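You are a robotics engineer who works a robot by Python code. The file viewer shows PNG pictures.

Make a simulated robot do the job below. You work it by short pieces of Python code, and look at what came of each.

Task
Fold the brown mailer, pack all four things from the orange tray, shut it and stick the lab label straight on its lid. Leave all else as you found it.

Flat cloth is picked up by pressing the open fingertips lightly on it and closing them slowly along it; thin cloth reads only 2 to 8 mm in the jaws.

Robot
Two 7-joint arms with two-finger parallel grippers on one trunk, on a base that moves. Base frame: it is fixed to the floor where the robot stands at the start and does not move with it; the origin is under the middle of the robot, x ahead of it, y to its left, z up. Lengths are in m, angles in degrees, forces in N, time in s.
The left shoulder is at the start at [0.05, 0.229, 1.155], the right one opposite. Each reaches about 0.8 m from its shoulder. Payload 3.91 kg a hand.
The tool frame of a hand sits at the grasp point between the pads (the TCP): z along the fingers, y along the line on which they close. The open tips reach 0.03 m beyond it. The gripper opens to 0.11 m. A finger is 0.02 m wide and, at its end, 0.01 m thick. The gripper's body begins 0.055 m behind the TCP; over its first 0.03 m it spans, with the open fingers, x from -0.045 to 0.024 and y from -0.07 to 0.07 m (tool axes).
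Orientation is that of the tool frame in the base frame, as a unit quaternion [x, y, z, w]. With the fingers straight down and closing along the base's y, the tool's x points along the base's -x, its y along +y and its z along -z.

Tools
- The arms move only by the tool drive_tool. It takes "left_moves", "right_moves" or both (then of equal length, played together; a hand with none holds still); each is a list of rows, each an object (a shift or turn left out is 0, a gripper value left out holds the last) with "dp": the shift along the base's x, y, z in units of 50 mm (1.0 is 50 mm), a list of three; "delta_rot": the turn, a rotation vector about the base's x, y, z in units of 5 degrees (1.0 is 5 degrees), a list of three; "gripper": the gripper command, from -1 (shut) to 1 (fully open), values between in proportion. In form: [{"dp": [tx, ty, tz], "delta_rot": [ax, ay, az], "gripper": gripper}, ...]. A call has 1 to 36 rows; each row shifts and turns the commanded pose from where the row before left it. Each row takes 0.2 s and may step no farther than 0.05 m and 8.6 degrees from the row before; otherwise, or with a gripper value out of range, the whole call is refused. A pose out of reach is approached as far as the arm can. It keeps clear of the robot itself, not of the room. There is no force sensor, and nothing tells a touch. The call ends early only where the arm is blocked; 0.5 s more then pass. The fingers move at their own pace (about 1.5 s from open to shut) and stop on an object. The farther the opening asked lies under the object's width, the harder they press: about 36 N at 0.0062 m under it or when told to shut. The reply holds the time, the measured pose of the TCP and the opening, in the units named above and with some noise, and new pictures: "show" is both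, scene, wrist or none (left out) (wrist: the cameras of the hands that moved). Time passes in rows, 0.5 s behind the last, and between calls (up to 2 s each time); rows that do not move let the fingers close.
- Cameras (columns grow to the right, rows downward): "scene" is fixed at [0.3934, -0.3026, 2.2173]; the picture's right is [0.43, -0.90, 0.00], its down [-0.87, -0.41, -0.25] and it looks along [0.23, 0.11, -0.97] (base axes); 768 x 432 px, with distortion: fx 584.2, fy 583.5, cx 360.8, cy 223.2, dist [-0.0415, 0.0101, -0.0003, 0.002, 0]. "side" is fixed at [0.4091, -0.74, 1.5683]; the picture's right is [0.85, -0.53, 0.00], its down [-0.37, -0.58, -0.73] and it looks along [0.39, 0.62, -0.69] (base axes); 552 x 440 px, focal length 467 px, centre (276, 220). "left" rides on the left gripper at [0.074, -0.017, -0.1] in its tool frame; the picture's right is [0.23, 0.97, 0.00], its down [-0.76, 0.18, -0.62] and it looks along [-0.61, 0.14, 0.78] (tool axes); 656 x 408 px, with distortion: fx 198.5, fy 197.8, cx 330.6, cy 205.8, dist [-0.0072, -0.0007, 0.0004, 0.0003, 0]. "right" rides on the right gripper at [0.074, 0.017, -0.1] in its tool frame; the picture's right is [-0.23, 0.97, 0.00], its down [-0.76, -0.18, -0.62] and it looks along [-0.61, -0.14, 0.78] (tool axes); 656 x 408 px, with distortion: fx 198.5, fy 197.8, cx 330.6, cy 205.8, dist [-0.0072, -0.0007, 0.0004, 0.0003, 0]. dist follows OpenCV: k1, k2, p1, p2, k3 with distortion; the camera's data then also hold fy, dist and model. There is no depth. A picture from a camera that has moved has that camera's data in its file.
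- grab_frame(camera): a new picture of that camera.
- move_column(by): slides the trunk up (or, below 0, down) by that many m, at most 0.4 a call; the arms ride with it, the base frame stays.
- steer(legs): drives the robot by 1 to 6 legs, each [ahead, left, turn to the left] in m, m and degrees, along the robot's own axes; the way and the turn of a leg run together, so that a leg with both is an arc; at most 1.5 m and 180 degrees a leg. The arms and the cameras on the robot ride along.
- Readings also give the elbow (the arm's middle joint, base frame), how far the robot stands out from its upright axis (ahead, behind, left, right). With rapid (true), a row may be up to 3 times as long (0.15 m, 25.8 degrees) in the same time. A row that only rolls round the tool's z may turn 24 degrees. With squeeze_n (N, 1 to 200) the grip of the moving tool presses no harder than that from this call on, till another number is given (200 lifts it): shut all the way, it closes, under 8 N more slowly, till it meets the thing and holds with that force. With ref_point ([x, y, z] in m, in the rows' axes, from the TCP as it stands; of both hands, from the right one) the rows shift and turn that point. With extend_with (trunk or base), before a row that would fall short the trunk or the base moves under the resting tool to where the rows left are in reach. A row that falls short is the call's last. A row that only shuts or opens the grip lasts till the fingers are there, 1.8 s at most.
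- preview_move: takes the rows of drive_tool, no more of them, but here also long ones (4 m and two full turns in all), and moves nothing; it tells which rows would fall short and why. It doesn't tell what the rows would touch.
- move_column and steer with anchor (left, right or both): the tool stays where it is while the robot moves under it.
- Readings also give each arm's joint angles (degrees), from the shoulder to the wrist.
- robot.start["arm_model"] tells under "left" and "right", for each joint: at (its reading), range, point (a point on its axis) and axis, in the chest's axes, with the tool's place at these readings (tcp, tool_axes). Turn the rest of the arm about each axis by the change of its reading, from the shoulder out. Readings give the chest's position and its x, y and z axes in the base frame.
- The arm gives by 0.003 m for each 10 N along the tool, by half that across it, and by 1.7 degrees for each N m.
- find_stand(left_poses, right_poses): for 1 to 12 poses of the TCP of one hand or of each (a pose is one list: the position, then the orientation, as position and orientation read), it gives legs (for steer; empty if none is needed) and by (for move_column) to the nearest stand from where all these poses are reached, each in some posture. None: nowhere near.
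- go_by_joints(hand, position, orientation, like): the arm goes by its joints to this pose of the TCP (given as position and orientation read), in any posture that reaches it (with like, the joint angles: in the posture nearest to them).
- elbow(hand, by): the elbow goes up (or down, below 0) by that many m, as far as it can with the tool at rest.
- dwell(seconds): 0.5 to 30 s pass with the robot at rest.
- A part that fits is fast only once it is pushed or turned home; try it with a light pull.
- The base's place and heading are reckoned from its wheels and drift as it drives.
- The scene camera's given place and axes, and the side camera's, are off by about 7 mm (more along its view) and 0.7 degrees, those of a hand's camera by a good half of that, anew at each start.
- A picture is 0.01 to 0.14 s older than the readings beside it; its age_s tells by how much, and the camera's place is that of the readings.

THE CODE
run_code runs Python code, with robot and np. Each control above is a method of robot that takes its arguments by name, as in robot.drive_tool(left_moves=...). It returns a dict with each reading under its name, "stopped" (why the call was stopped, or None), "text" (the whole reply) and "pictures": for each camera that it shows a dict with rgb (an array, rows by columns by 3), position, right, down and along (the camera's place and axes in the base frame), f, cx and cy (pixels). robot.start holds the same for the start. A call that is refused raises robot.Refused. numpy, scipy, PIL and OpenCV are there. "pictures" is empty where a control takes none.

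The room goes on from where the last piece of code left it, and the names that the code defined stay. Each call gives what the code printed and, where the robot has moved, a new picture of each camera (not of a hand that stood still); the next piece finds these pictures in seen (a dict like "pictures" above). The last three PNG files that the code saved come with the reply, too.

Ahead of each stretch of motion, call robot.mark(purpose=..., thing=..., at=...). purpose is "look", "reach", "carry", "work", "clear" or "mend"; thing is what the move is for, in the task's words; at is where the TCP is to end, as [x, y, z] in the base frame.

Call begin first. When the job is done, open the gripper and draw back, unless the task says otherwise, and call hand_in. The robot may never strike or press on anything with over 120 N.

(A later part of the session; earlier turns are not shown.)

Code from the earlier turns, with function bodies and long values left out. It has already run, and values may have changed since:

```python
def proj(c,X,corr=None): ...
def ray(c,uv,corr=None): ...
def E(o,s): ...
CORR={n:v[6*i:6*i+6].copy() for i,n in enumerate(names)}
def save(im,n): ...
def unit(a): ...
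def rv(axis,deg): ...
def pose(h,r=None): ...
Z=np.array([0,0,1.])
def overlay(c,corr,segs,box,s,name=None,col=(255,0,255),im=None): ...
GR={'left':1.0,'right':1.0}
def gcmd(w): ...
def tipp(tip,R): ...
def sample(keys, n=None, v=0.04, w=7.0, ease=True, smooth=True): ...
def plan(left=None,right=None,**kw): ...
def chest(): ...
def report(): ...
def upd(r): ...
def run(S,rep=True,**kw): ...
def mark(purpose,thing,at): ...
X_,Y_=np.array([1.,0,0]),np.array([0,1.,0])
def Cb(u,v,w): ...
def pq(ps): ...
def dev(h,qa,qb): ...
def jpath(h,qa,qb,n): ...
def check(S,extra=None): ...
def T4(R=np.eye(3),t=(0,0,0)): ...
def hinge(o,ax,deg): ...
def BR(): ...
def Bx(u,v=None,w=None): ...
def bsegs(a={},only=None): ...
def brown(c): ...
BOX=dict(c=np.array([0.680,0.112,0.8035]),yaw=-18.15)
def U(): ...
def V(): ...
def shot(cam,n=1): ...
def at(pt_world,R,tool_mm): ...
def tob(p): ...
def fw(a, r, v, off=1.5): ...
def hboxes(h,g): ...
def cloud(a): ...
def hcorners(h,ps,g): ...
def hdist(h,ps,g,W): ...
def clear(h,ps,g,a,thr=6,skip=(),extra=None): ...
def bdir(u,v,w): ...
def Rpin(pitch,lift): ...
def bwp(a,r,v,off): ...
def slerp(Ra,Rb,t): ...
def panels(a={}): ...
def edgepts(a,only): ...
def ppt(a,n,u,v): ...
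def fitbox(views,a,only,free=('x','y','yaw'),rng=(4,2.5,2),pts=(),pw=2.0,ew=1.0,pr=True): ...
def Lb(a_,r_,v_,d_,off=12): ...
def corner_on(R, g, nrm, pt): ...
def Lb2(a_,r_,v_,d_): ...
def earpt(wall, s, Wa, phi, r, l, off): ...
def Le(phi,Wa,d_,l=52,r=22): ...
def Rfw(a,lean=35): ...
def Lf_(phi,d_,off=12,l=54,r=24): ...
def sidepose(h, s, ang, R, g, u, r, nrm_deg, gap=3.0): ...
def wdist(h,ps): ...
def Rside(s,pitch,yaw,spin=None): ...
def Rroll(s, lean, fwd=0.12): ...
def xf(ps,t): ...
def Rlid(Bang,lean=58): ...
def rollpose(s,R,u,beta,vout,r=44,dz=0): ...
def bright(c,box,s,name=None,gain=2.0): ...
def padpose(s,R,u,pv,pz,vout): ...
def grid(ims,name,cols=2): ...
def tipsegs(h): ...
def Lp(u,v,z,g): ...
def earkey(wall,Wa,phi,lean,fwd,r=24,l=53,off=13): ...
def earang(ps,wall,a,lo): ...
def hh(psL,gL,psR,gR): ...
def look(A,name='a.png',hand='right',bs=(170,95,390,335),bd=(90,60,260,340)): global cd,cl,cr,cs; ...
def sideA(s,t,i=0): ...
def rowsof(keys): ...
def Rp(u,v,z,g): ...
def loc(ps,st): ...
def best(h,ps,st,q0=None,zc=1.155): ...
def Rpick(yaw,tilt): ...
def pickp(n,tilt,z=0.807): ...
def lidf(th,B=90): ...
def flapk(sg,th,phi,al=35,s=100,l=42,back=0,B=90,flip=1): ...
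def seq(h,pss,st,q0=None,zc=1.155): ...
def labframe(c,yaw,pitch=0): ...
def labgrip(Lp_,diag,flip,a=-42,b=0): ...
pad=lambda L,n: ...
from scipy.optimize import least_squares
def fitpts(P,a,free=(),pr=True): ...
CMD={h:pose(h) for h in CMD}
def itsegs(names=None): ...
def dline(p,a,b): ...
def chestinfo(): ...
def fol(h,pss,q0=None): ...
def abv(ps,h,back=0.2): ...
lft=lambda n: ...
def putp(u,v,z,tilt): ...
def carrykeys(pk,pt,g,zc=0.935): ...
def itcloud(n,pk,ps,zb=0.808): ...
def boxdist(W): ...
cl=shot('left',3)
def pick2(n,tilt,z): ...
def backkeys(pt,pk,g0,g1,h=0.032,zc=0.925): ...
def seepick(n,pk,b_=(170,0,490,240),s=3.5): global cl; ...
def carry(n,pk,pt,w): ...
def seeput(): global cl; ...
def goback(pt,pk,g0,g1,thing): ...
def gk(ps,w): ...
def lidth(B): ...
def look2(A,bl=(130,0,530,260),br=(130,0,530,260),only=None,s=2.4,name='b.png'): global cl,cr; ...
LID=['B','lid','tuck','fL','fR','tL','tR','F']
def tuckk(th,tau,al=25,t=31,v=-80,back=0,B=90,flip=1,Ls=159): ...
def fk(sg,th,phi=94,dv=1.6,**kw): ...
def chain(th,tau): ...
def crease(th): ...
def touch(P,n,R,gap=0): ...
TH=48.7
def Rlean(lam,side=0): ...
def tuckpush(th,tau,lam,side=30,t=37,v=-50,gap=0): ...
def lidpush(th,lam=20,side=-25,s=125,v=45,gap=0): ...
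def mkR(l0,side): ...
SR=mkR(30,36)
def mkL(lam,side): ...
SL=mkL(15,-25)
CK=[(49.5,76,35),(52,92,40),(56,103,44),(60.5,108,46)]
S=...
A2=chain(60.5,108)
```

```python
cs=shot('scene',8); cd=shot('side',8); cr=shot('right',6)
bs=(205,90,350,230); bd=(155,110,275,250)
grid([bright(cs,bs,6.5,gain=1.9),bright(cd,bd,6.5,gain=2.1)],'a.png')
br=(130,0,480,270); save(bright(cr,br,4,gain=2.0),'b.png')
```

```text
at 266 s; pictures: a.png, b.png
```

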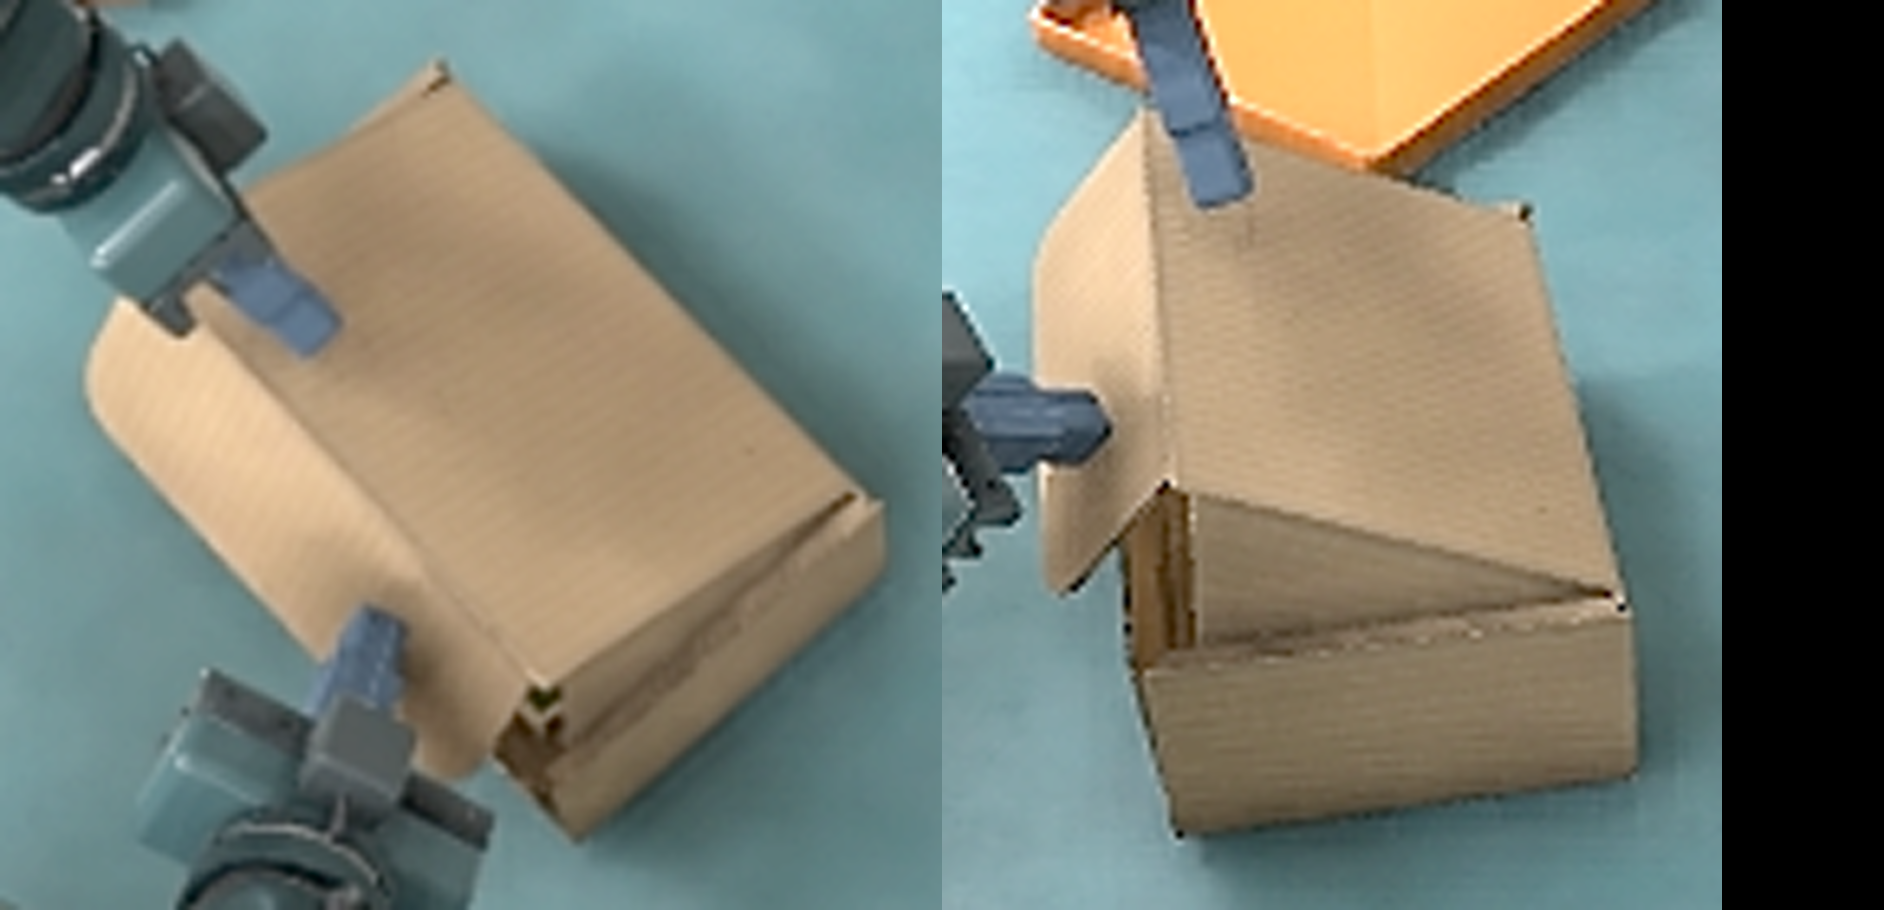

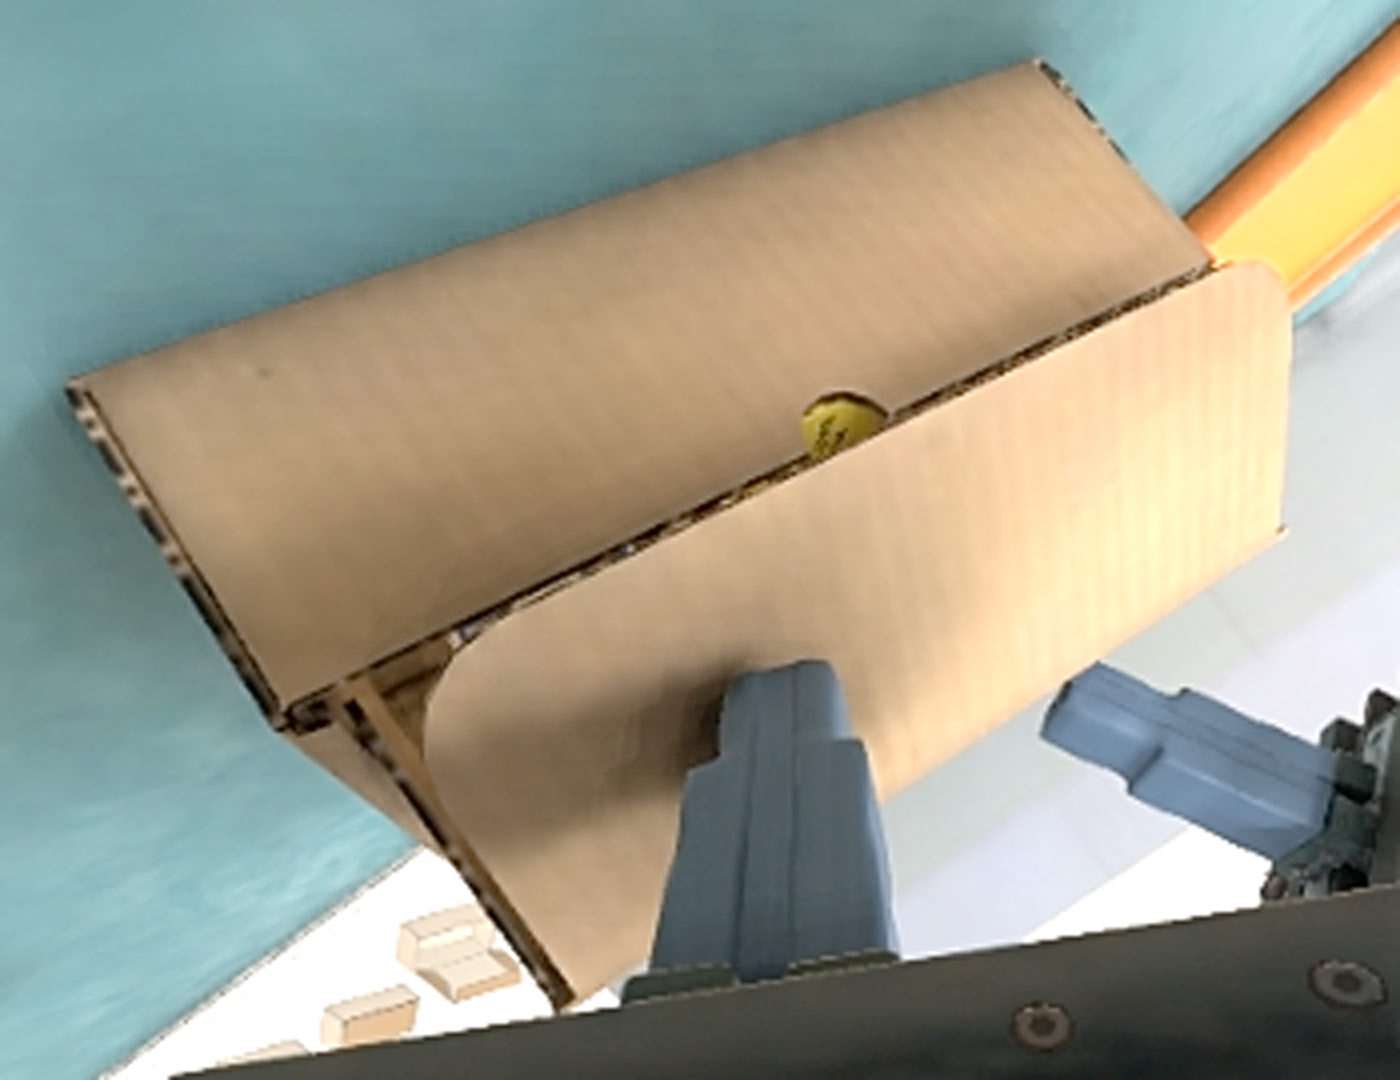

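```python
es=E(bs[:2],6.5); ed0=E(bd[:2],6.5); ed=lambda x,y:ed0(x-942,y); er=E(br[:2],4); cams2={'scene':cs,'side':cd}
PR_=[('right',cr,(-82,-125.5,-3),er(66,385)),('right',cr,(-82,125.5,-3),er(1040,58)),('right',cr,('F',-158,-122),er(280,722)),('right',cr,('F',-158,122),er(1212,263)),('right',cr,('lid',318,-114),er(562,1008)),('right',cr,('lid',318,114),er(1288,532))]
PF=[('side',cd,(82,-125.5,-3),ed(1638,775)),('side',cd,(-82,-125.5,-3),ed(1178,835)),('scene',cs,(-82,-125.5,-3),es(578,842)),('scene',cs,(82,-125.5,-3),es(886,572)),('scene',cs,(82,126,77),es(440,60)),('scene',cs,('lid',318,-114),es(535,688)),('side',cd,('lid',318,-114),ed(1175,485)),('side',cd,('lid',318,114),ed(1145,108))]
a0=chain(66,72)
print('fixed'); af=fitpts(PF,a0,('lid',))
def vline(obs):
    M=[];b=[]
    for n,c,uv in obs:
        o,d=ray(c,uv,CORR[n]); nn=unit(np.cross(d,V())); M.append(nn); b.append(nn@o)
    M.append(V()); b.append(V()@BOX['c']); return tob(np.linalg.lstsq(np.array(M),np.array(b),rcond=None)[0])
print('tip',vline([('scene',cs,es(200,528)),('side',cd,ed(1038,400))]).round(1),'crease',vline([('scene',cs,es(400,540)),('side',cd,ed(1162,300))]).round(1),'hinge',vline([('scene',cs,es(650,290)),('side',cd,ed(1572,400))]).round(1))
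print('right'); ar=fitpts(PR_,a0,('lid',))
tipR=pose('right')[0]+0.03*pose('right')[1][:,2]; print('R tip',tob(tipR).round(1),'L tip',tob(pose('left')[0]+0.03*pose('left')[1][:,2]).round(1))
for ta in(66,70,74,78): print(ta,proj(cr,Bx(ppt(dict(ar,tuck=ta),'tuck',389,0)),CORR['right'])[0].round(1),proj(cr,Bx(ppt(dict(ar,tuck=ta),'tuck',389,-60)),CORR['right'])[0].round(1),ppt(dict(ar,tuck=ta),'tuck',389,0).round(1))
print(er(860,440),er(620,560))
```

```text
fixed
{'c': array([0.77339527, 0.08681813, 0.803     ]), 'yaw': np.float64(-22.192417339253577)} {'lid': np.float64(63.8)} [0.7 0.5 0.7 0.4 1.  1.3 0.5 0.6]
tip [-113.     0.    95.8] crease [-64.6  -0.  122.2] hinge [87.7  0.  21.3]
right
{'c': array([0.77174964, 0.08541449, 0.803     ]), 'yaw': np.float64(-21.681159299705065)} {'lid': np.float64(64.4)} [1.4 1.2 3.4 1.2 2.3 1.1]
R tip [-94.9 -48.3 122. ] L tip [-37.2  43.6 147.8]
66 [367.7  99.5] [295.1 135.2] [-118.6   -0.    93.5]
70 [362.8  99. ] [291.7 133.6] [-115.1   -0.    89.7]
74 [358.3  99. ] [288.6 132.6] [-111.2   -0.    86.2]
78 [354.1  99.5] [286.  132.2] [-107.2   -0.    83. ]
(345.0, 110.0) (285.0, 140.0)
at 266 s; pictures: none, as the robot has not moved
```

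```python
BOX['c']=np.array([0.7712,0.0860,0.803]); BOX['yaw']=-22.0
TH=65.0; a1=chain(TH,70)
Rb=Rlean(12,-14); gb=0.07
# finger faces (x=+11) touch the hinge's outer edge
stop=at(Bx(83.5,-12,77.5),Rb,(11.5,0,4))
print(tob(stop[0]+0.03*Rb[:,2]).round(1),clear('left',stop,gb,chain(60,107),thr=14),hh(stop,gb,CMD['right'],0),hh(stop,gb,tuckpush(60,107,46,36),0))
KL=[gk(tipp(Bx(20,30,150),slerp(CMD['left'][1],Rb,0.4)),25),gk(tipp(Bx(88,-6,118),Rb),60),gk((stop[0]+U()*0.008+Z*0.022,Rb),70),gk((stop[0]+U()*0.003+Z*0.002,Rb),70),gk(stop,70)+(1.5,)]
S=plan(left=KL,v=0.025); print(len(S['left']),fol('left',S['left']))
for b_ in S['left']: print(tob(b_[0]+0.03*b_[1][:,2]).round(),round((b_[2]+1)*55),clear('left',b_[:2],(b_[2]+1)*0.055,a1,thr=8))
print(tob(tuckpush(TH,70,46,36,gap=-1.5)[0]).round(1),tob(CMD['right'][0]).round(1))
```

```text
[100.  -18.3  55.2] ['tip/B 6', 'finger/B 3', 'tip/lid 6', 'finger/lid 3', 'cam/lid 10'] ('tip', 69) ('tip', 56)
11 (array([ 74.,   7., -78.,  54.,  72., -71.,  48.]), array([29.464,  0.   ]))
[-27.  41. 147.] 4 []
[-10.  38. 150.] 11 []
[ 12.  33. 150.] 21 []
[ 33.  25. 148.] 32 []
[ 54.  14. 141.] 42 []
[ 73.   3. 130.] 52 []
[ 88.  -6. 118.] 60 []
[101. -14. 100.] 67 []
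[108. -18.  77.] 70 []
[104. -18.  59.] 70 []
[100. -18.  55.] 70 ['tip/B 6', 'finger/B 3', 'tip/lid 6', 'finger/lid 3']
[-112.1  -67.6  138.2] [-109.7  -66.   137.3]
at 266 s; pictures: none, as the robot has not moved
```

```python
Rb=Rlean(8,-9); stop=at(Bx(83.0,-12,77.5),Rb,(11.0,0,8))
print(tob(stop[0]+0.03*Rb[:,2]).round(1),clear('left',stop,gb,chain(58,107),thr=25,skip=('B',)))
KL=[gk(tipp(Bx(20,30,150),slerp(CMD['left'][1],Rb,0.4)),25),gk(tipp(Bx(88,-6,118),Rb),60),gk((stop[0]+U()*0.008+Z*0.022,Rb),70),gk((stop[0]+U()*0.003+Z*0.002,Rb),70),gk(stop,70)+(1.5,)]
S=plan(left=KL,v=0.025); print(len(S['left']),fol('left',S['left']))
mark('reach','mailer: hold the back wall',stop[0]); run(S)
PK=[(62,82,46),(60.5,95,46),(60,107,46)]
S=plan(right=[tuckpush(th,ta,la,36,v=-48,gap=-1.5) for th,ta,la in PK],v=0.005,w=3); print(len(S['right']),fol('right',S['right']))
mark('work','mailer: fold the tuck in past square',S['right'][-1][0]); run(S)
A2=chain(60,107); look(A2,bs=(190,45,410,285),bd=(130,40,300,320))
cr=shot('right',4); save(overlay(cr,CORR['right'],bsegs(A2,['F','tuck']),br,3,im=bright(cr,br,3,gain=2.0)),'b.png')
```

```text
[ 96.9 -15.4  57.5] ['tip/lid 5', 'finger/lid 2', 'cam/lid 18']
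11 (array([ 77.,   3., -80.,  46.,  75., -76.,  46.]), array([24.506,  0.   ]))
left [0.8528 0.0413 0.8924] err mm [-0.4  0.   2.5] deg [ 0.2 -0.3  0.1] w 0.0695 [84.4, 3.1, -96.1, 47.7, 89.9, -69.5, 47.9]
right [0.6428 0.0669 0.9414] err mm [-2.   1.   1.1] deg [0.2 0.1 0.1] w 0.0 [50.9, 52.6, -72.0, 133.3, 30.2, -48.4, 71.4]
t 268.9 chest [0.3005, 0.3037, 1.1538] stopped None
6 (array([ 44.,  50., -62., 129.,  39., -48.,  57.]), array([11.369,  0.   ]))
left [0.8543 0.0403 0.8918] err mm [ 1.1 -1.   1.9] deg [ 0.  -0.4  0.3] w 0.0695 [84.5, 3.0, -96.1, 47.5, 89.8, -69.4, 48.1]
right [0.6565 0.0608 0.9433] err mm [-4.   0.8  1.4] deg [ 0.3 -0.   0.1] w 0.0 [53.8, 52.5, -73.1, 129.4, 37.0, -43.8, 65.2]
t 270.4 chest [0.3004, 0.3037, 1.1538] stopped None
at 270 s; pictures: scene, right, left, side, a.png, b.png
```

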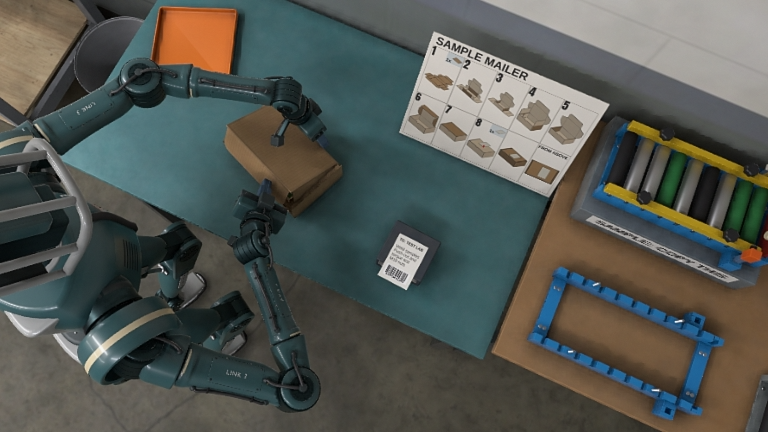

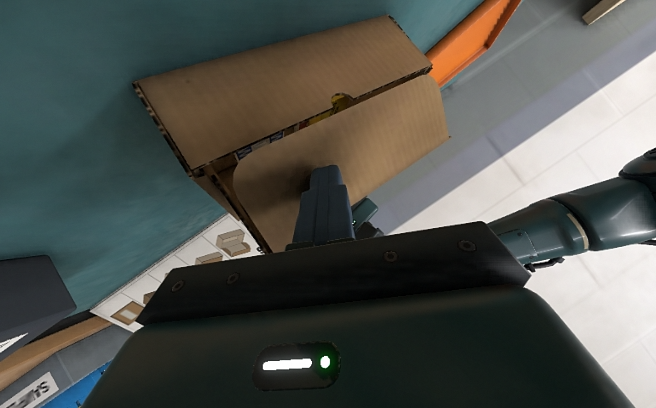

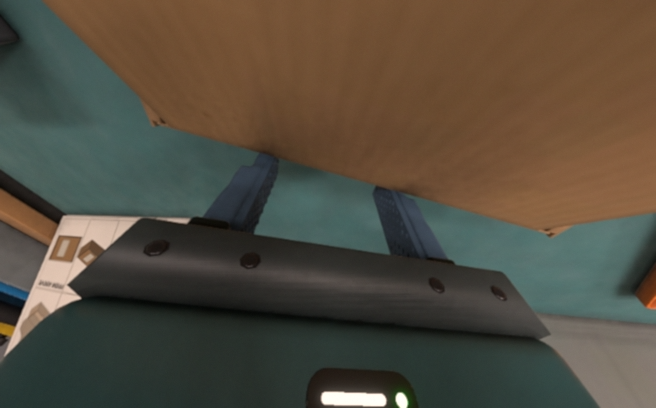

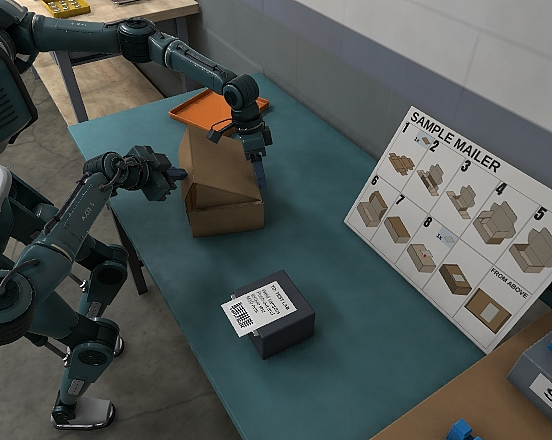

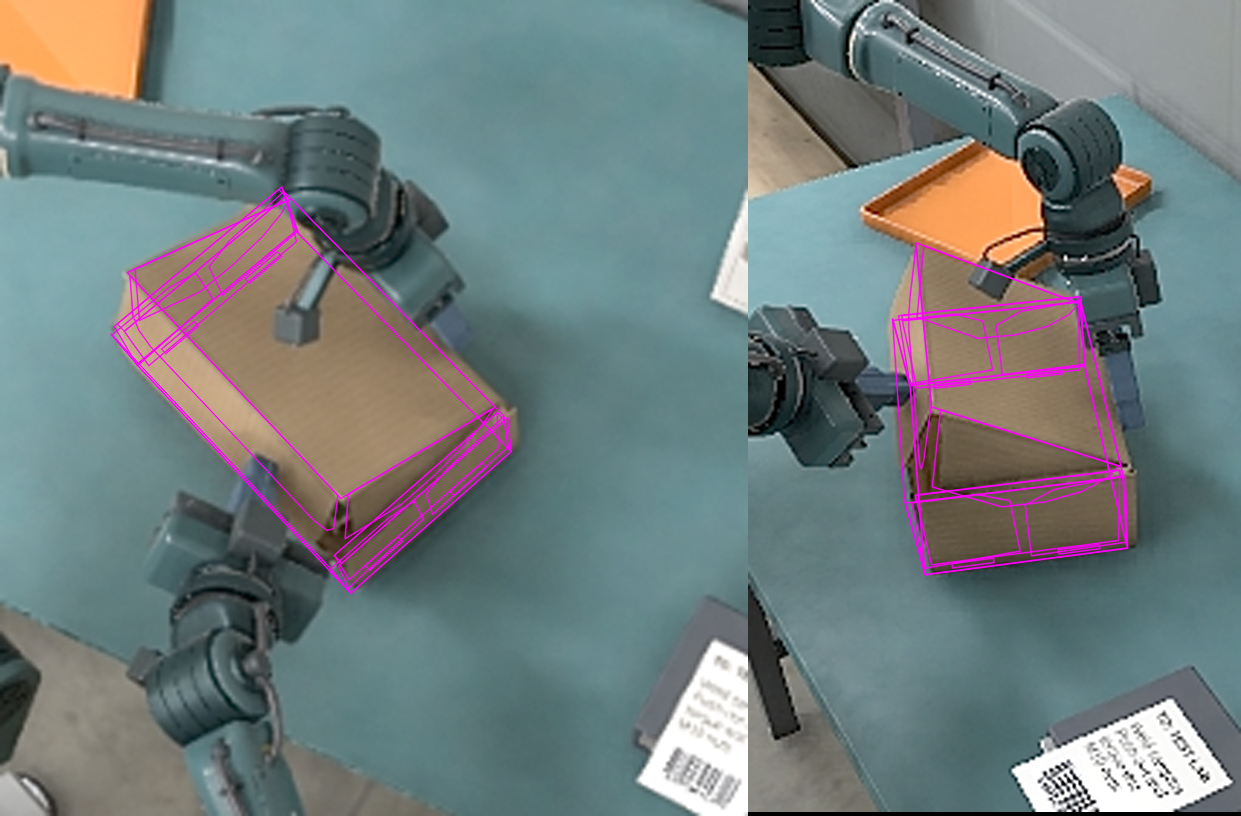

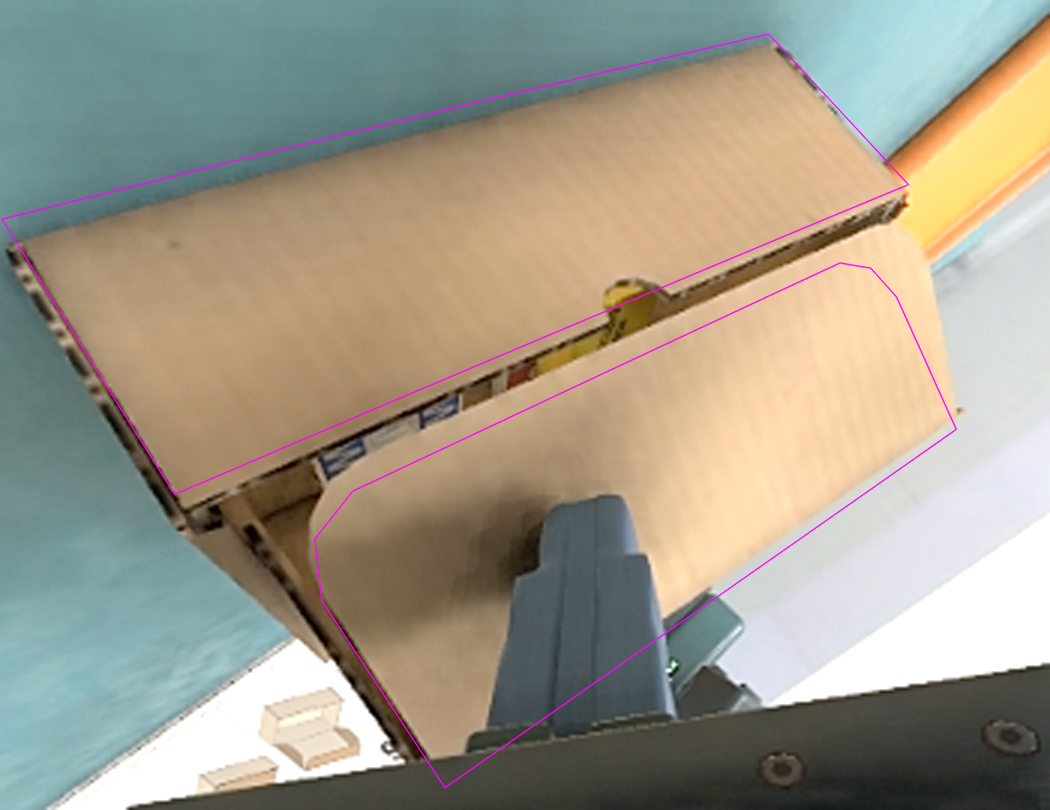

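```python
er3=E(br[:2],3)
def fitchain(P,edge,a,free=('lid','tuck')):
    a=dict(a); c0=BOX['c'].copy(); y0=BOX['yaw']
    def f(v):
        BOX['c']=c0+[v[0]/1000,v[1]/1000,0]; BOX['yaw']=y0+v[2]; aa=dict(a)
        for k,x in zip(free,v[3:]): aa[k]=a.get(k,0)+x
        r=[proj(c,Bx(ppt(aa,*m) if isinstance(m[0],str) else np.array(m,float)),CORR[n])[0]-np.array(uv) for n,c,m,uv in P]
        e=[]
        for n,c,(m1,m2),uv in edge:
            p1,p2=proj(c,Bx(np.array([ppt(aa,*m1),ppt(aa,*m2)])),CORR[n]); d=(p2-p1)/np.linalg.norm(p2-p1); q=np.array(uv)-p1; e.append(d[0]*q[1]-d[1]*q[0])
        return np.concatenate(r+[np.array(e)]),aa
    s=least_squares(lambda v:f(v)[0],np.zeros(3+len(free))); r,aa=f(s.x); print(BOX,{k:round(float(aa[k]),1) for k in free},r.round(1)); return aa
P=[('right',cr,(-82,-125.5,-3),er3(5,252)),('right',cr,(-82,125.5,-3),er3(782,43)),('right',cr,('F',-158,-122),er3(182,512)),('right',cr,('F',-158,122),er3(903,192)),('right',cr,('lid',318,114),er3(962,410))]
TE=(('tuck',388,-80),('tuck',388,80)); CE=(('tuck',319,-80),('tuck',319,80)); SE=(('tuck',320,109),('tuck',365,109))
Ed=[('right',cr,TE,er3(420,432)),('right',cr,TE,er3(800,262)),('right',cr,CE,er3(720,560)),('right',cr,SE,er3(944,340))]
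a2=fitchain(P,Ed,chain(62,92))
print('tip',ppt(a2,'tuck',388,0).round(1),'crease',ppt(a2,'lid',317,0).round(1),'R tip',tob(pose('right')[0]+0.03*pose('right')[1][:,2]).round(1),'cmd',tob(CMD['right'][0]+0.03*CMD['right'][1][:,2]).round(1))
cd=shot('side',8); bd=(165,120,275,245); save(overlay(cd,CORR['side'],bsegs(a2,['F','tuck','lid','sR']),bd,7,im=bright(cd,bd,7,gain=2.1)),'a.png')
```

```text
{'c': array([0.77846323, 0.08570863, 0.803     ]), 'yaw': np.float64(-20.65209425606249)} {'lid': 61.4, 'tuck': 81.4} [-1.  -1.5 -4.3 -2.7  2.9  1.2 -0.2  0.7 -0.1  0.4 -0.9  1.2  0.4 -0. ]
tip [-102.6    0.    90.7] crease [-61.3   0.  150.5] R tip [-87.5 -49.  123.5] cmd [-83.5 -48.5 122. ]
at 270 s; pictures: a.png
```

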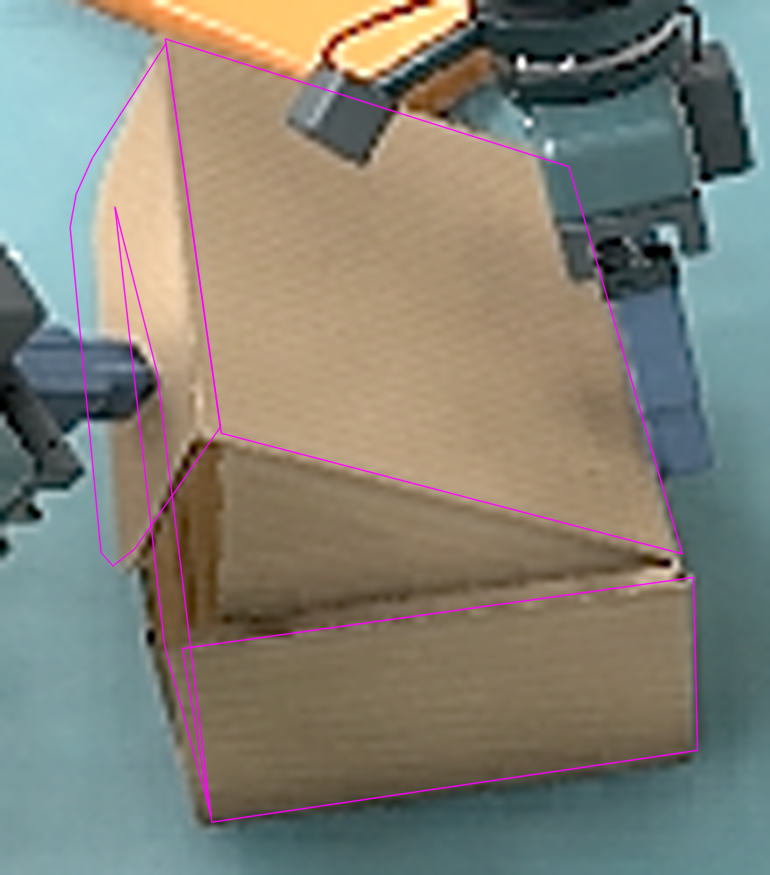

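```python
cs=shot('scene',8); ed=E(bd[:2],7); es=E((190,45),3.4)
PS=[('side',cd,(82,-125.5,-3),ed(694,756)),('side',cd,(-82,-125.5,-3),ed(203,826)),('side',cd,('F',-158,-122),ed(150,636)),('side',cd,('lid',318,-114),ed(208,436)),('side',cd,('lid',318,114),ed(163,42)),('side',cd,('lid',158,-114),ed(676,560)),
    ('scene',cs,(-82,-125.5,-3),es(354,590)),('scene',cs,(82,-125.5,-3),es(519,445)),('scene',cs,('lid',318,114),es(125,273)),('scene',cs,('lid',318,-114),es(338,499))]
ES=[('side',cd,TE,ed(96,250)),('side',cd,TE,ed(115,520)),('scene',cs,TE,es(150,385))]
print('fixed'); a3=fitchain(PS,ES,a2,free=('lid','tuck','B','F'))
print('tip',ppt(a3,'tuck',388,0).round(1),'crease',ppt(a3,'lid',317,0).round(1),'F top',ppt(a3,'F',-158,0).round(1),'hinge',ppt(a3,'lid',158,0).round(1))
print('all'); a3=fitchain(PS+P,ES+Ed,a2,free=('lid','tuck','B','F'))
print('tip',ppt(a3,'tuck',388,0).round(1),'crease',ppt(a3,'lid',317,0).round(1),'F top',ppt(a3,'F',-158,0).round(1),'hinge',ppt(a3,'lid',158,0).round(1),'R tip',tob(pose('right')[0]+0.03*pose('right')[1][:,2]).round(1))
```

```text
fixed
{'c': array([0.77889723, 0.08735422, 0.803     ]), 'yaw': np.float64(-21.883164730556867)} {'lid': 64.0, 'tuck': 86.2, 'B': 90.0, 'F': 85.1} [-0.1  0.7 -0.3 -0.   0.2  0.8 -0.9  0.6 -0.1 -0.6  0.5 -0.2  0.2 -1.  -0.8 -0.5 -0.2 -0.4  0.8  0.2  0.2  0.4 -0.6]
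tip [-96.5   0.   82.5] crease [-62.    0.  146.7] F top [-87.6   0.   76.7] hinge [80.9 -0.  77. ]
all
{'c': array([0.77905235, 0.08544027, 0.803     ]), 'yaw': np.float64(-21.02207756738713)} {'lid': 59.6, 'tuck': 87.2, 'B': 92.5, 'F': 84.2} [ 1.   0.7  0.9  0.7  0.9  1.7 -0.2 -0.5 -1.  -1.7  0.2 -0.   1.8 -0.9  0.1 -1.  -0.5 -0.   1.9 -0.1 -0.4 -2.  -4.7 -1.2  1.9 -1.1  0.6 -0.4  0.6  0.9  1.3
  0.6 -0.  -0.1  1.4 -0.4  1.7]
tip [-98.4   0.   87.8] crease [-62.8   0.  151.5] F top [-88.8   0.   76.6] hinge [77.7 -0.  76.9] R tip [-87.9 -49.5 123.5]
at 270 s; pictures: none, as the robot has not moved
```

```python
BOX['c']=np.array([0.7775,0.0862,0.803]); BOX['yaw']=-21.5
p,R_=CMD['right']
S=plan(right=[(p+U()*0.013+Z*0.002,R_,-1)],v=0.005); print(len(S['right']))
mark('work','mailer: fold the tuck in past square',S['right'][-1][0]); run(S)
cs=shot('scene',8); cd=shot('side',8); cr=shot('right',6)
A2=chain(61,104)
grid([overlay(cd,CORR['side'],[],bd,7,im=bright(cd,bd,7,gain=2.1)),overlay(cr,CORR['right'],bsegs(A2,['F','tuck']),br,3,im=bright(cr,br,3,gain=2.0))],'a.png')
```

```text
5
left [0.8546 0.0418 0.8927] err mm [1.4 0.5 2.8] deg [ 0.  -0.5  0.5] w 0.0695 [84.5, 3.0, -96.1, 47.4, 89.8, -69.4, 48.2]
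right [0.6675 0.0572 0.9445] err mm [-5.1  2.   0.6] deg [ 0.3 -0.   0.1] w 0.0 [55.3, 51.8, -73.1, 127.1, 39.6, -43.0, 63.3]
t 271.6 chest [0.3004, 0.3037, 1.1538] stopped None
at 272 s; pictures: scene, right, side
```

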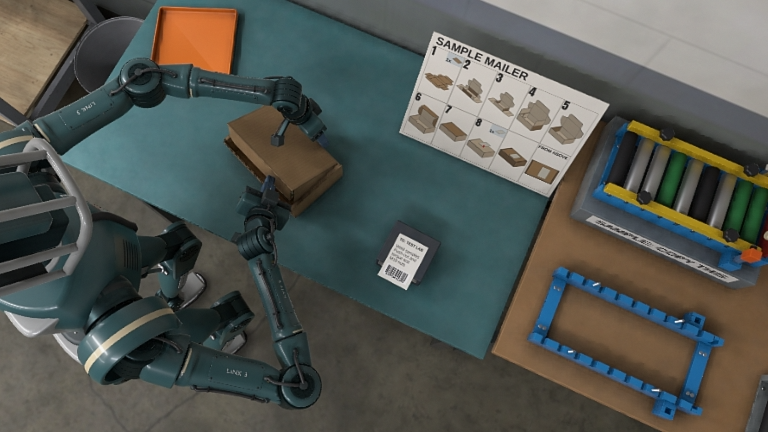

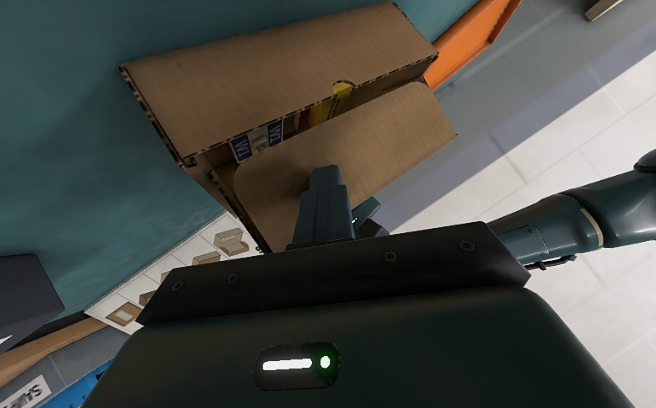

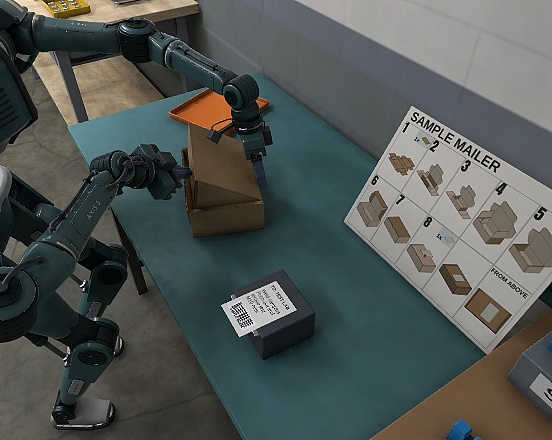

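View a.png

```text
The path a.png is not an absolute path, it should start with `/`. Maybe you meant /a.png?
```

```python
bs=(215,95,350,225)
grid([bright(cd,bd,7,gain=2.1),bright(cs,bs,6.7,gain=2.0)],'c.png')
```

```text
at 272 s; pictures: c.png
```

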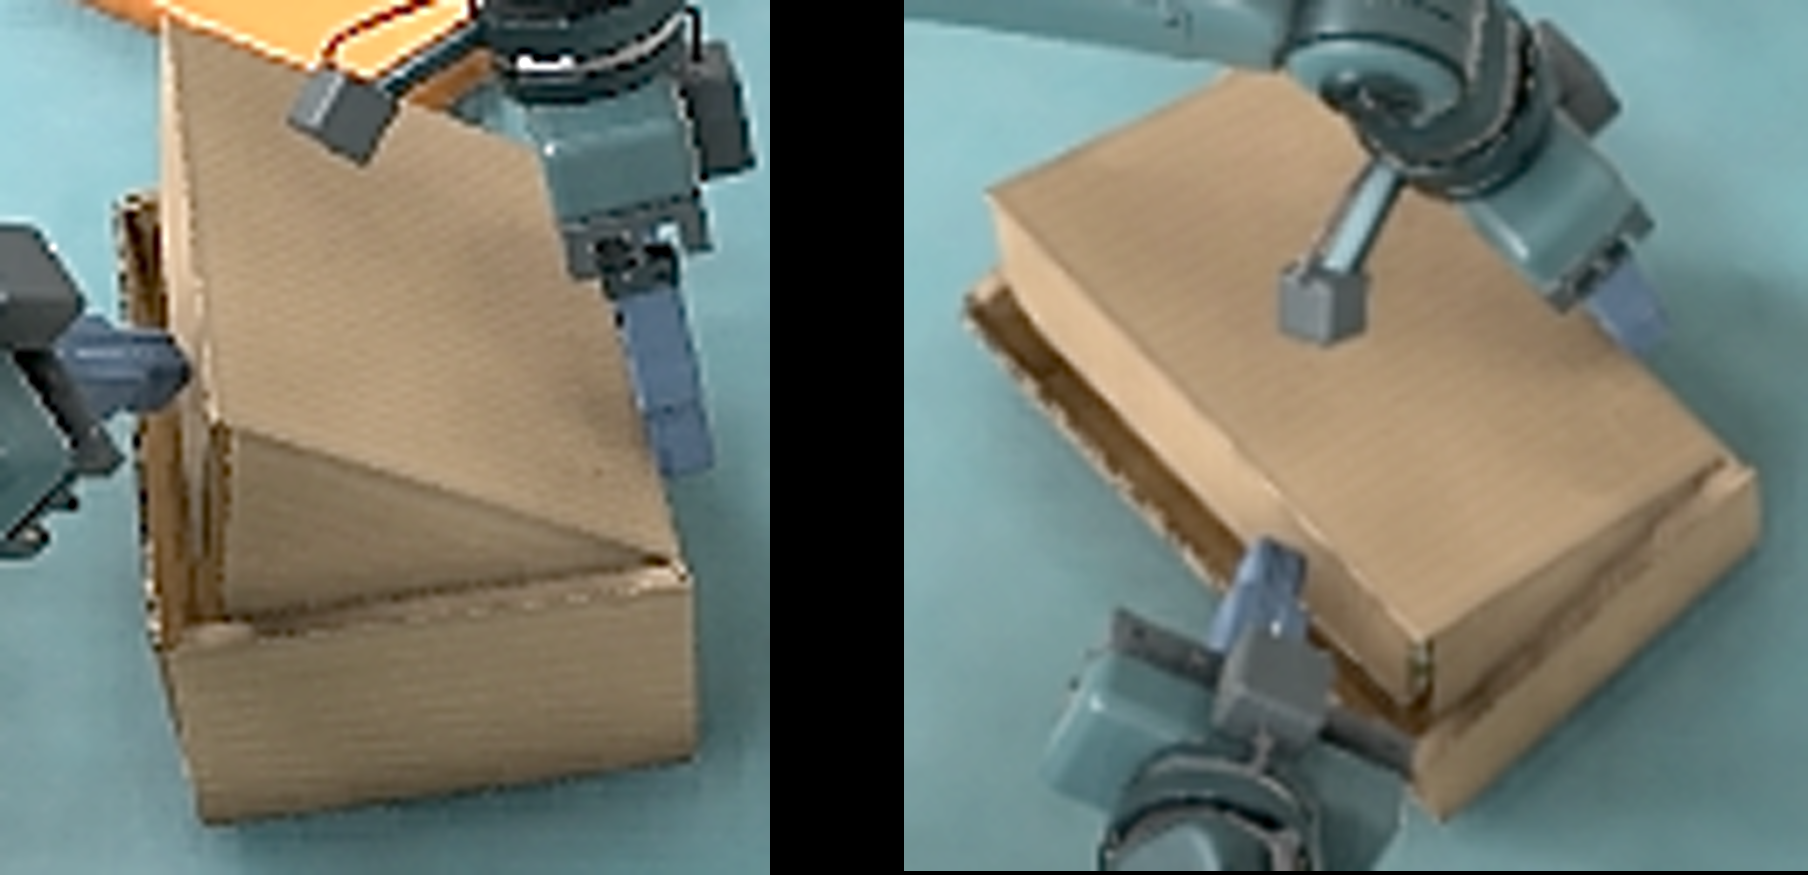

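```python
p,R_=CMD['right']; c0=np.array([-68.,0,119]); o=np.array([80.,0,77])
def dsp(dth): return BR()@(o+rv(Y_,-dth)@(c0-o)-c0)/1000
S=plan(right=[(p+dsp(d),R_,-1) for d in(3.5,7,10.5)],v=0.007); print(len(S['right']),dsp(10.5))
mark('work','mailer: lower the tuck into the box',S['right'][-1][0]); run(S)
cs=shot('scene',6); cd=shot('side',6); cr=shot('right',4)
grid([bright(cd,bd,6,gain=2.1),bright(cr,br,2.8,gain=2.0)],'d.png')
```

```text
7 [-0.00481549  0.00189687 -0.02767415]
left [0.8547 0.0418 0.8928] err mm [1.5 0.5 2.9] deg [ 0.  -0.5  0.5] w 0.0695 [84.5, 3.0, -96.1, 47.4, 89.8, -69.4, 48.2]
right [0.6641 0.0587 0.9179] err mm [-3.6  1.6  1.7] deg [ 0.4 -0.2  0.2] w 0.0 [50.9, 51.3, -73.7, 125.7, 34.4, -40.6, 63.9]
t 273.3 chest [0.3003, 0.3036, 1.1538] stopped None
at 273 s; pictures: scene, right, side, d.png
```

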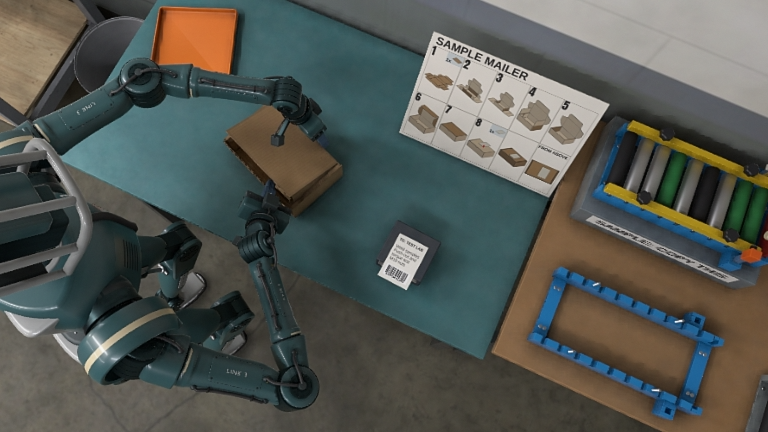

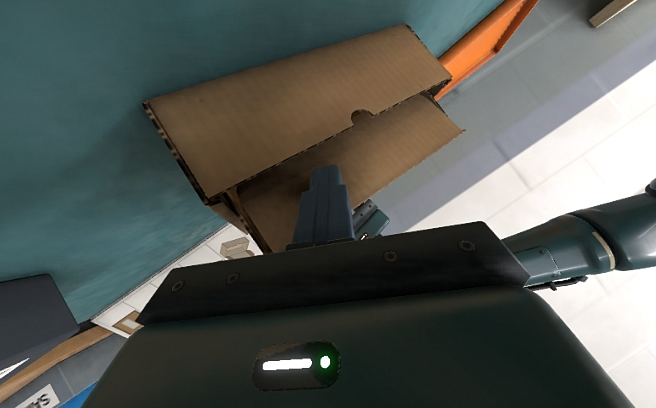

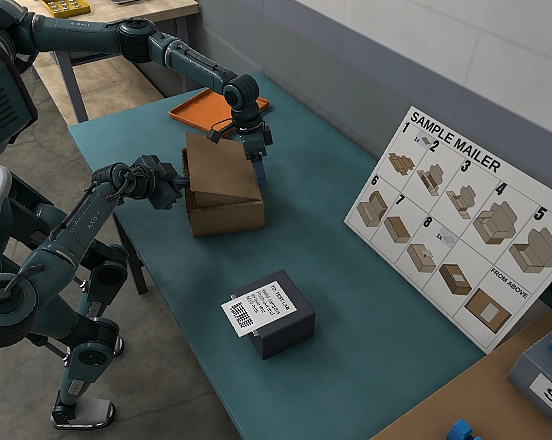

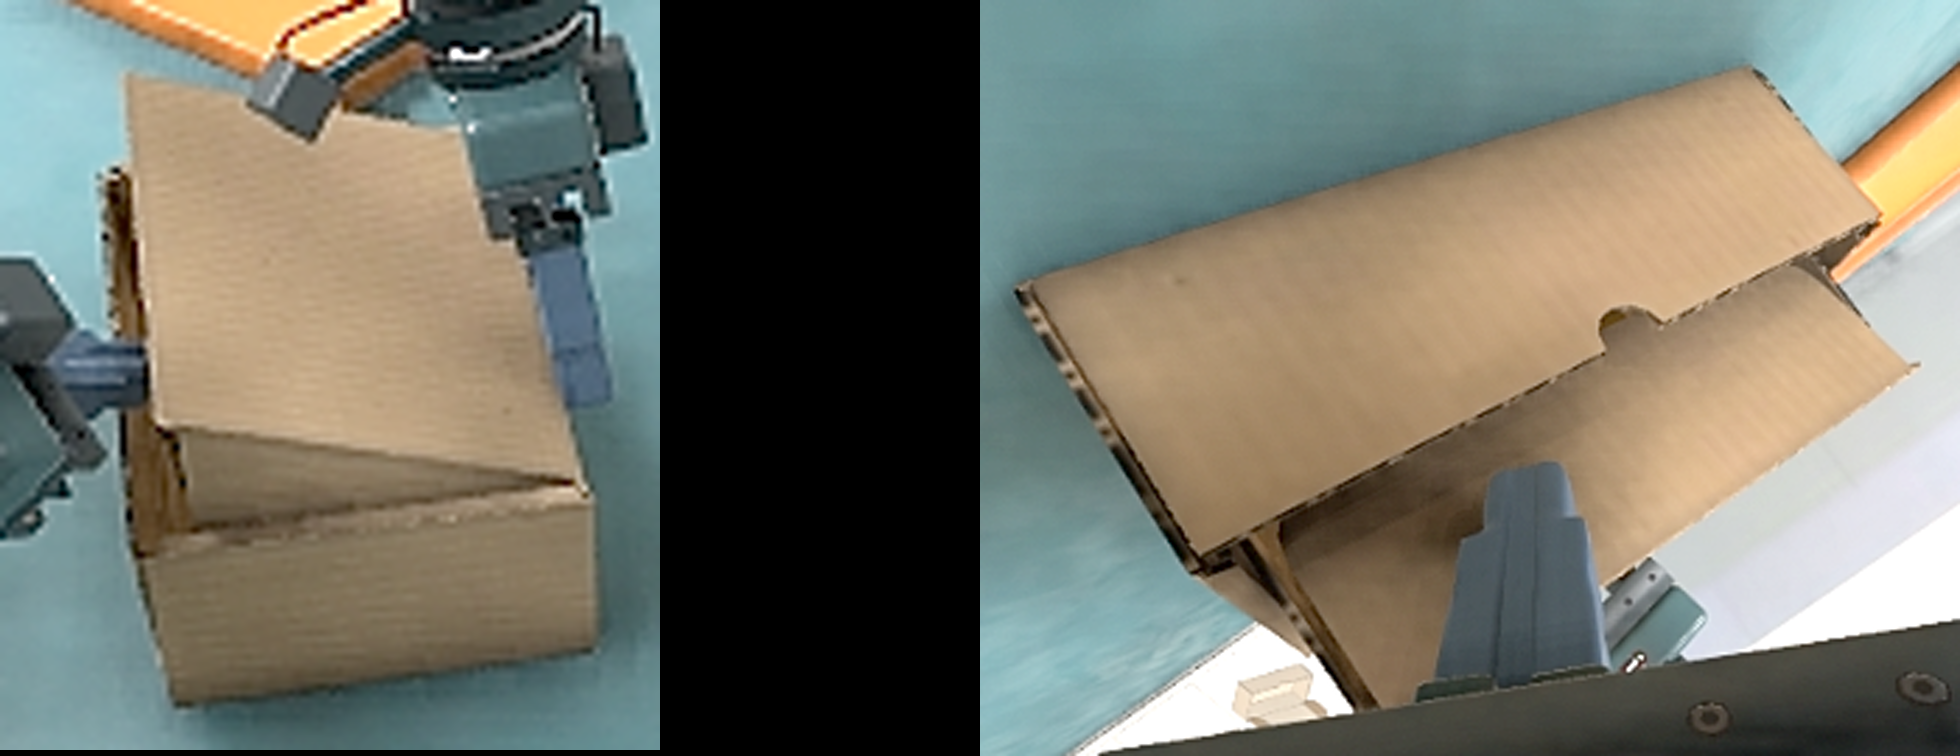

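```python
def lp(th,gap=0): return lidpush(th,15,-15,s=128,v=5,gap=gap)
Rb=CMD['left'][1]; pL=CMD['left'][0]; l1=lp(71.5,10)
KL=[gk((pL+U()*0.004+Z*0.012,Rb),70),gk((pL+U()*0.002+Z*0.045,Rb),55),gk(tipp(Bx(45,-5,132),slerp(Rb,l1[1],0.5)),20),gk(tipp(Bx(-12,3,140),l1[1]),0),l1,lp(72,-1),lp(78,-2)+(1.3,),lp(85,-2)+(1.5,),lp(90,-2)+(2.5,),lp(90,-9)+(3,)]
SL=plan(left=KL,v=0.022)['left']; 
p,R_=CMD['right']; zt=R_[:,2]
ez=[(p-U()*d/1000,R_,-1) for d in(3,6,7)]
SL=[CMD['left']+(GR['left'],)]*2+SL
i0=[i for i,s in enumerate(SL) if tob(s[0]+0.03*s[1][:,2])[0]<-25][0]; print(len(SL),i0,fol('left',SL))
out=sample([ez[-1],(ez[-1][0]-0.03*zt-U()*0.005,R_,-1),(ez[-1][0]-0.06*zt-V()*0.04,R_,-1)],v=0.02)
SR=ez+[ez[-1]]*(i0-2)+out; SR=pad(SR,len(SL)); SL=pad(SL,len(SR))
for a_,b_ in zip(SL,SR): print(tob(a_[0]+0.03*a_[1][:,2]).round(),round((a_[2]+1)*55),tob(b_[0]+0.03*b_[1][:,2]).round(),hh(a_,0.0,b_,0),clear('left',a_[:2],(a_[2]+1)*0.055,chain(71.5,103),thr=4))
print(fol('right',SR))
```

```text
18 11 (array([ 75.,  27., -86., 104.,  64., -74.,  80.]), array([25.453,  0.   ]))
[ 91. -19.  58.] 70 [-77. -50.  96.] ('finger', 75) ['tip/B -1', 'finger/B -3', 'tip/lid -1', 'finger/lid -3']
[ 91. -19.  58.] 70 [-80. -50.  96.] ('finger', 77) ['tip/B -1', 'finger/B -3', 'tip/lid -1', 'finger/lid -3']
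[ 94. -19.  64.] 70 [-81. -50.  96.] ('finger', 84) ['tip/B 3', 'finger/B 1', 'tip/lid 3', 'finger/lid 1']
[ 95. -19.  80.] 68 [-81. -50.  96.] ('finger', 96) []
[ 93. -19. 101.] 56 [-81. -50.  96.] ('conn', 108) []
[ 84. -16. 115.] 44 [-81. -50.  96.] ('conn', 104) []
[ 64. -10. 126.] 30 [-81. -50.  96.] ('conn', 96) []
[ 44.  -5. 132.] 19 [-81. -50.  96.] ('body', 84) []
[ 25.  -1. 136.] 10 [-81. -50.  96.] ('body', 75) []
[  4.   1. 139.] 2 [-81. -50.  96.] ('body', 71) []
[-17.   3. 140.] 0 [-81. -50.  96.] ('tip', 71) []
[-36.   5. 134.] 0 [-81. -50.  96.] ('tip', 56) []
[-42.   5. 116.] 0 [-86. -53. 100.] ('tip', 51) ['tip/lid -4']
[-46.   5. 101.] 0 [-96. -60. 107.] ('tip', 56) ['tip/lid -4', 'finger/lid -7', 'finger/tuck 4']
[-48.   5.  89.] 0 [-106.  -70.  115.] ('finger', 58) ['finger/lid -7', 'finger/tuck -1']
[-48.   5.  81.] 0 [-112.  -84.  121.] ('tip', 62) ['finger/lid -7', 'finger/tuck -4']
[-49.   5.  76.] 0 [-116. -102.  126.] ('tip', 73) ['finger/lid -7', 'finger/tuck -5']
[-49.   5.  74.] 0 [-116. -117.  129.] ('tip', 86) ['finger/lid -7', 'finger/tuck -6']
[-49.   5.  74.] 0 [-116. -125.  130.] ('tip', 92) ['finger/lid -7', 'finger/tuck -6']
(array([ 32.,  67., -50., 135.,  52., -39.,  47.]), array([8.152, 0.   ]))
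at 273 s; pictures: none, as the robot has not moved
```

```python
SLa=plan(left=KL[:5],v=0.022)['left']
pL=CMD['left'][0]; SLa=[CMD['left']+(GR['left'],),(pL+U()*0.002,Rb,GR['left'])]+SLa
SLb=[lp(th,g_) for th,g_ in((72,2),(73.5,-2),(76,-2),(79,-2),(82,-2),(85,-2),(87.5,-2),(89.5,-2),(90,-4.5),(90,-7),(90,-8.5),(90,-8.5))]
SL=SLa+SLb; SR=pad(ez+[ez[-1]]*(len(SLa)-1)+out,len(SL))
mark('work','mailer: press the lid shut',SL[-1][0]); run({'left':SL,'right':SR})
print(tob(pose('left')[0]+0.03*pose('left')[1][:,2]))
A=chain(90,90); look(A,bs=(190,45,410,285),bd=(130,40,300,320))
grid([bright(cl,(60,0,600,260),1.7,gain=1.8),bright(cr,(130,0,600,270),2,gain=2.0)],'b.png')
```

```text
left [0.73   0.1196 0.9087] err mm [-0.1  1.   3.6] deg [ 0.1 -0.1  0.2] w 0.0 [87.6, 26.7, -99.5, 104.2, 71.3, -63.8, 84.7]
right [0.5998 0.0055 0.9504] err mm [-1.2  2.7  0.5] deg [ 0.1 -0.1 -0.1] w 0.0 [53.2, 71.6, -73.3, 136.1, 45.8, -32.3, 58.0]
t 278.4 chest [0.3007, 0.3036, 1.1539] stopped None
[-48.88195026   5.99599422  77.69838846]
at 278 s; pictures: scene, right, left, side, a.png, b.png
```

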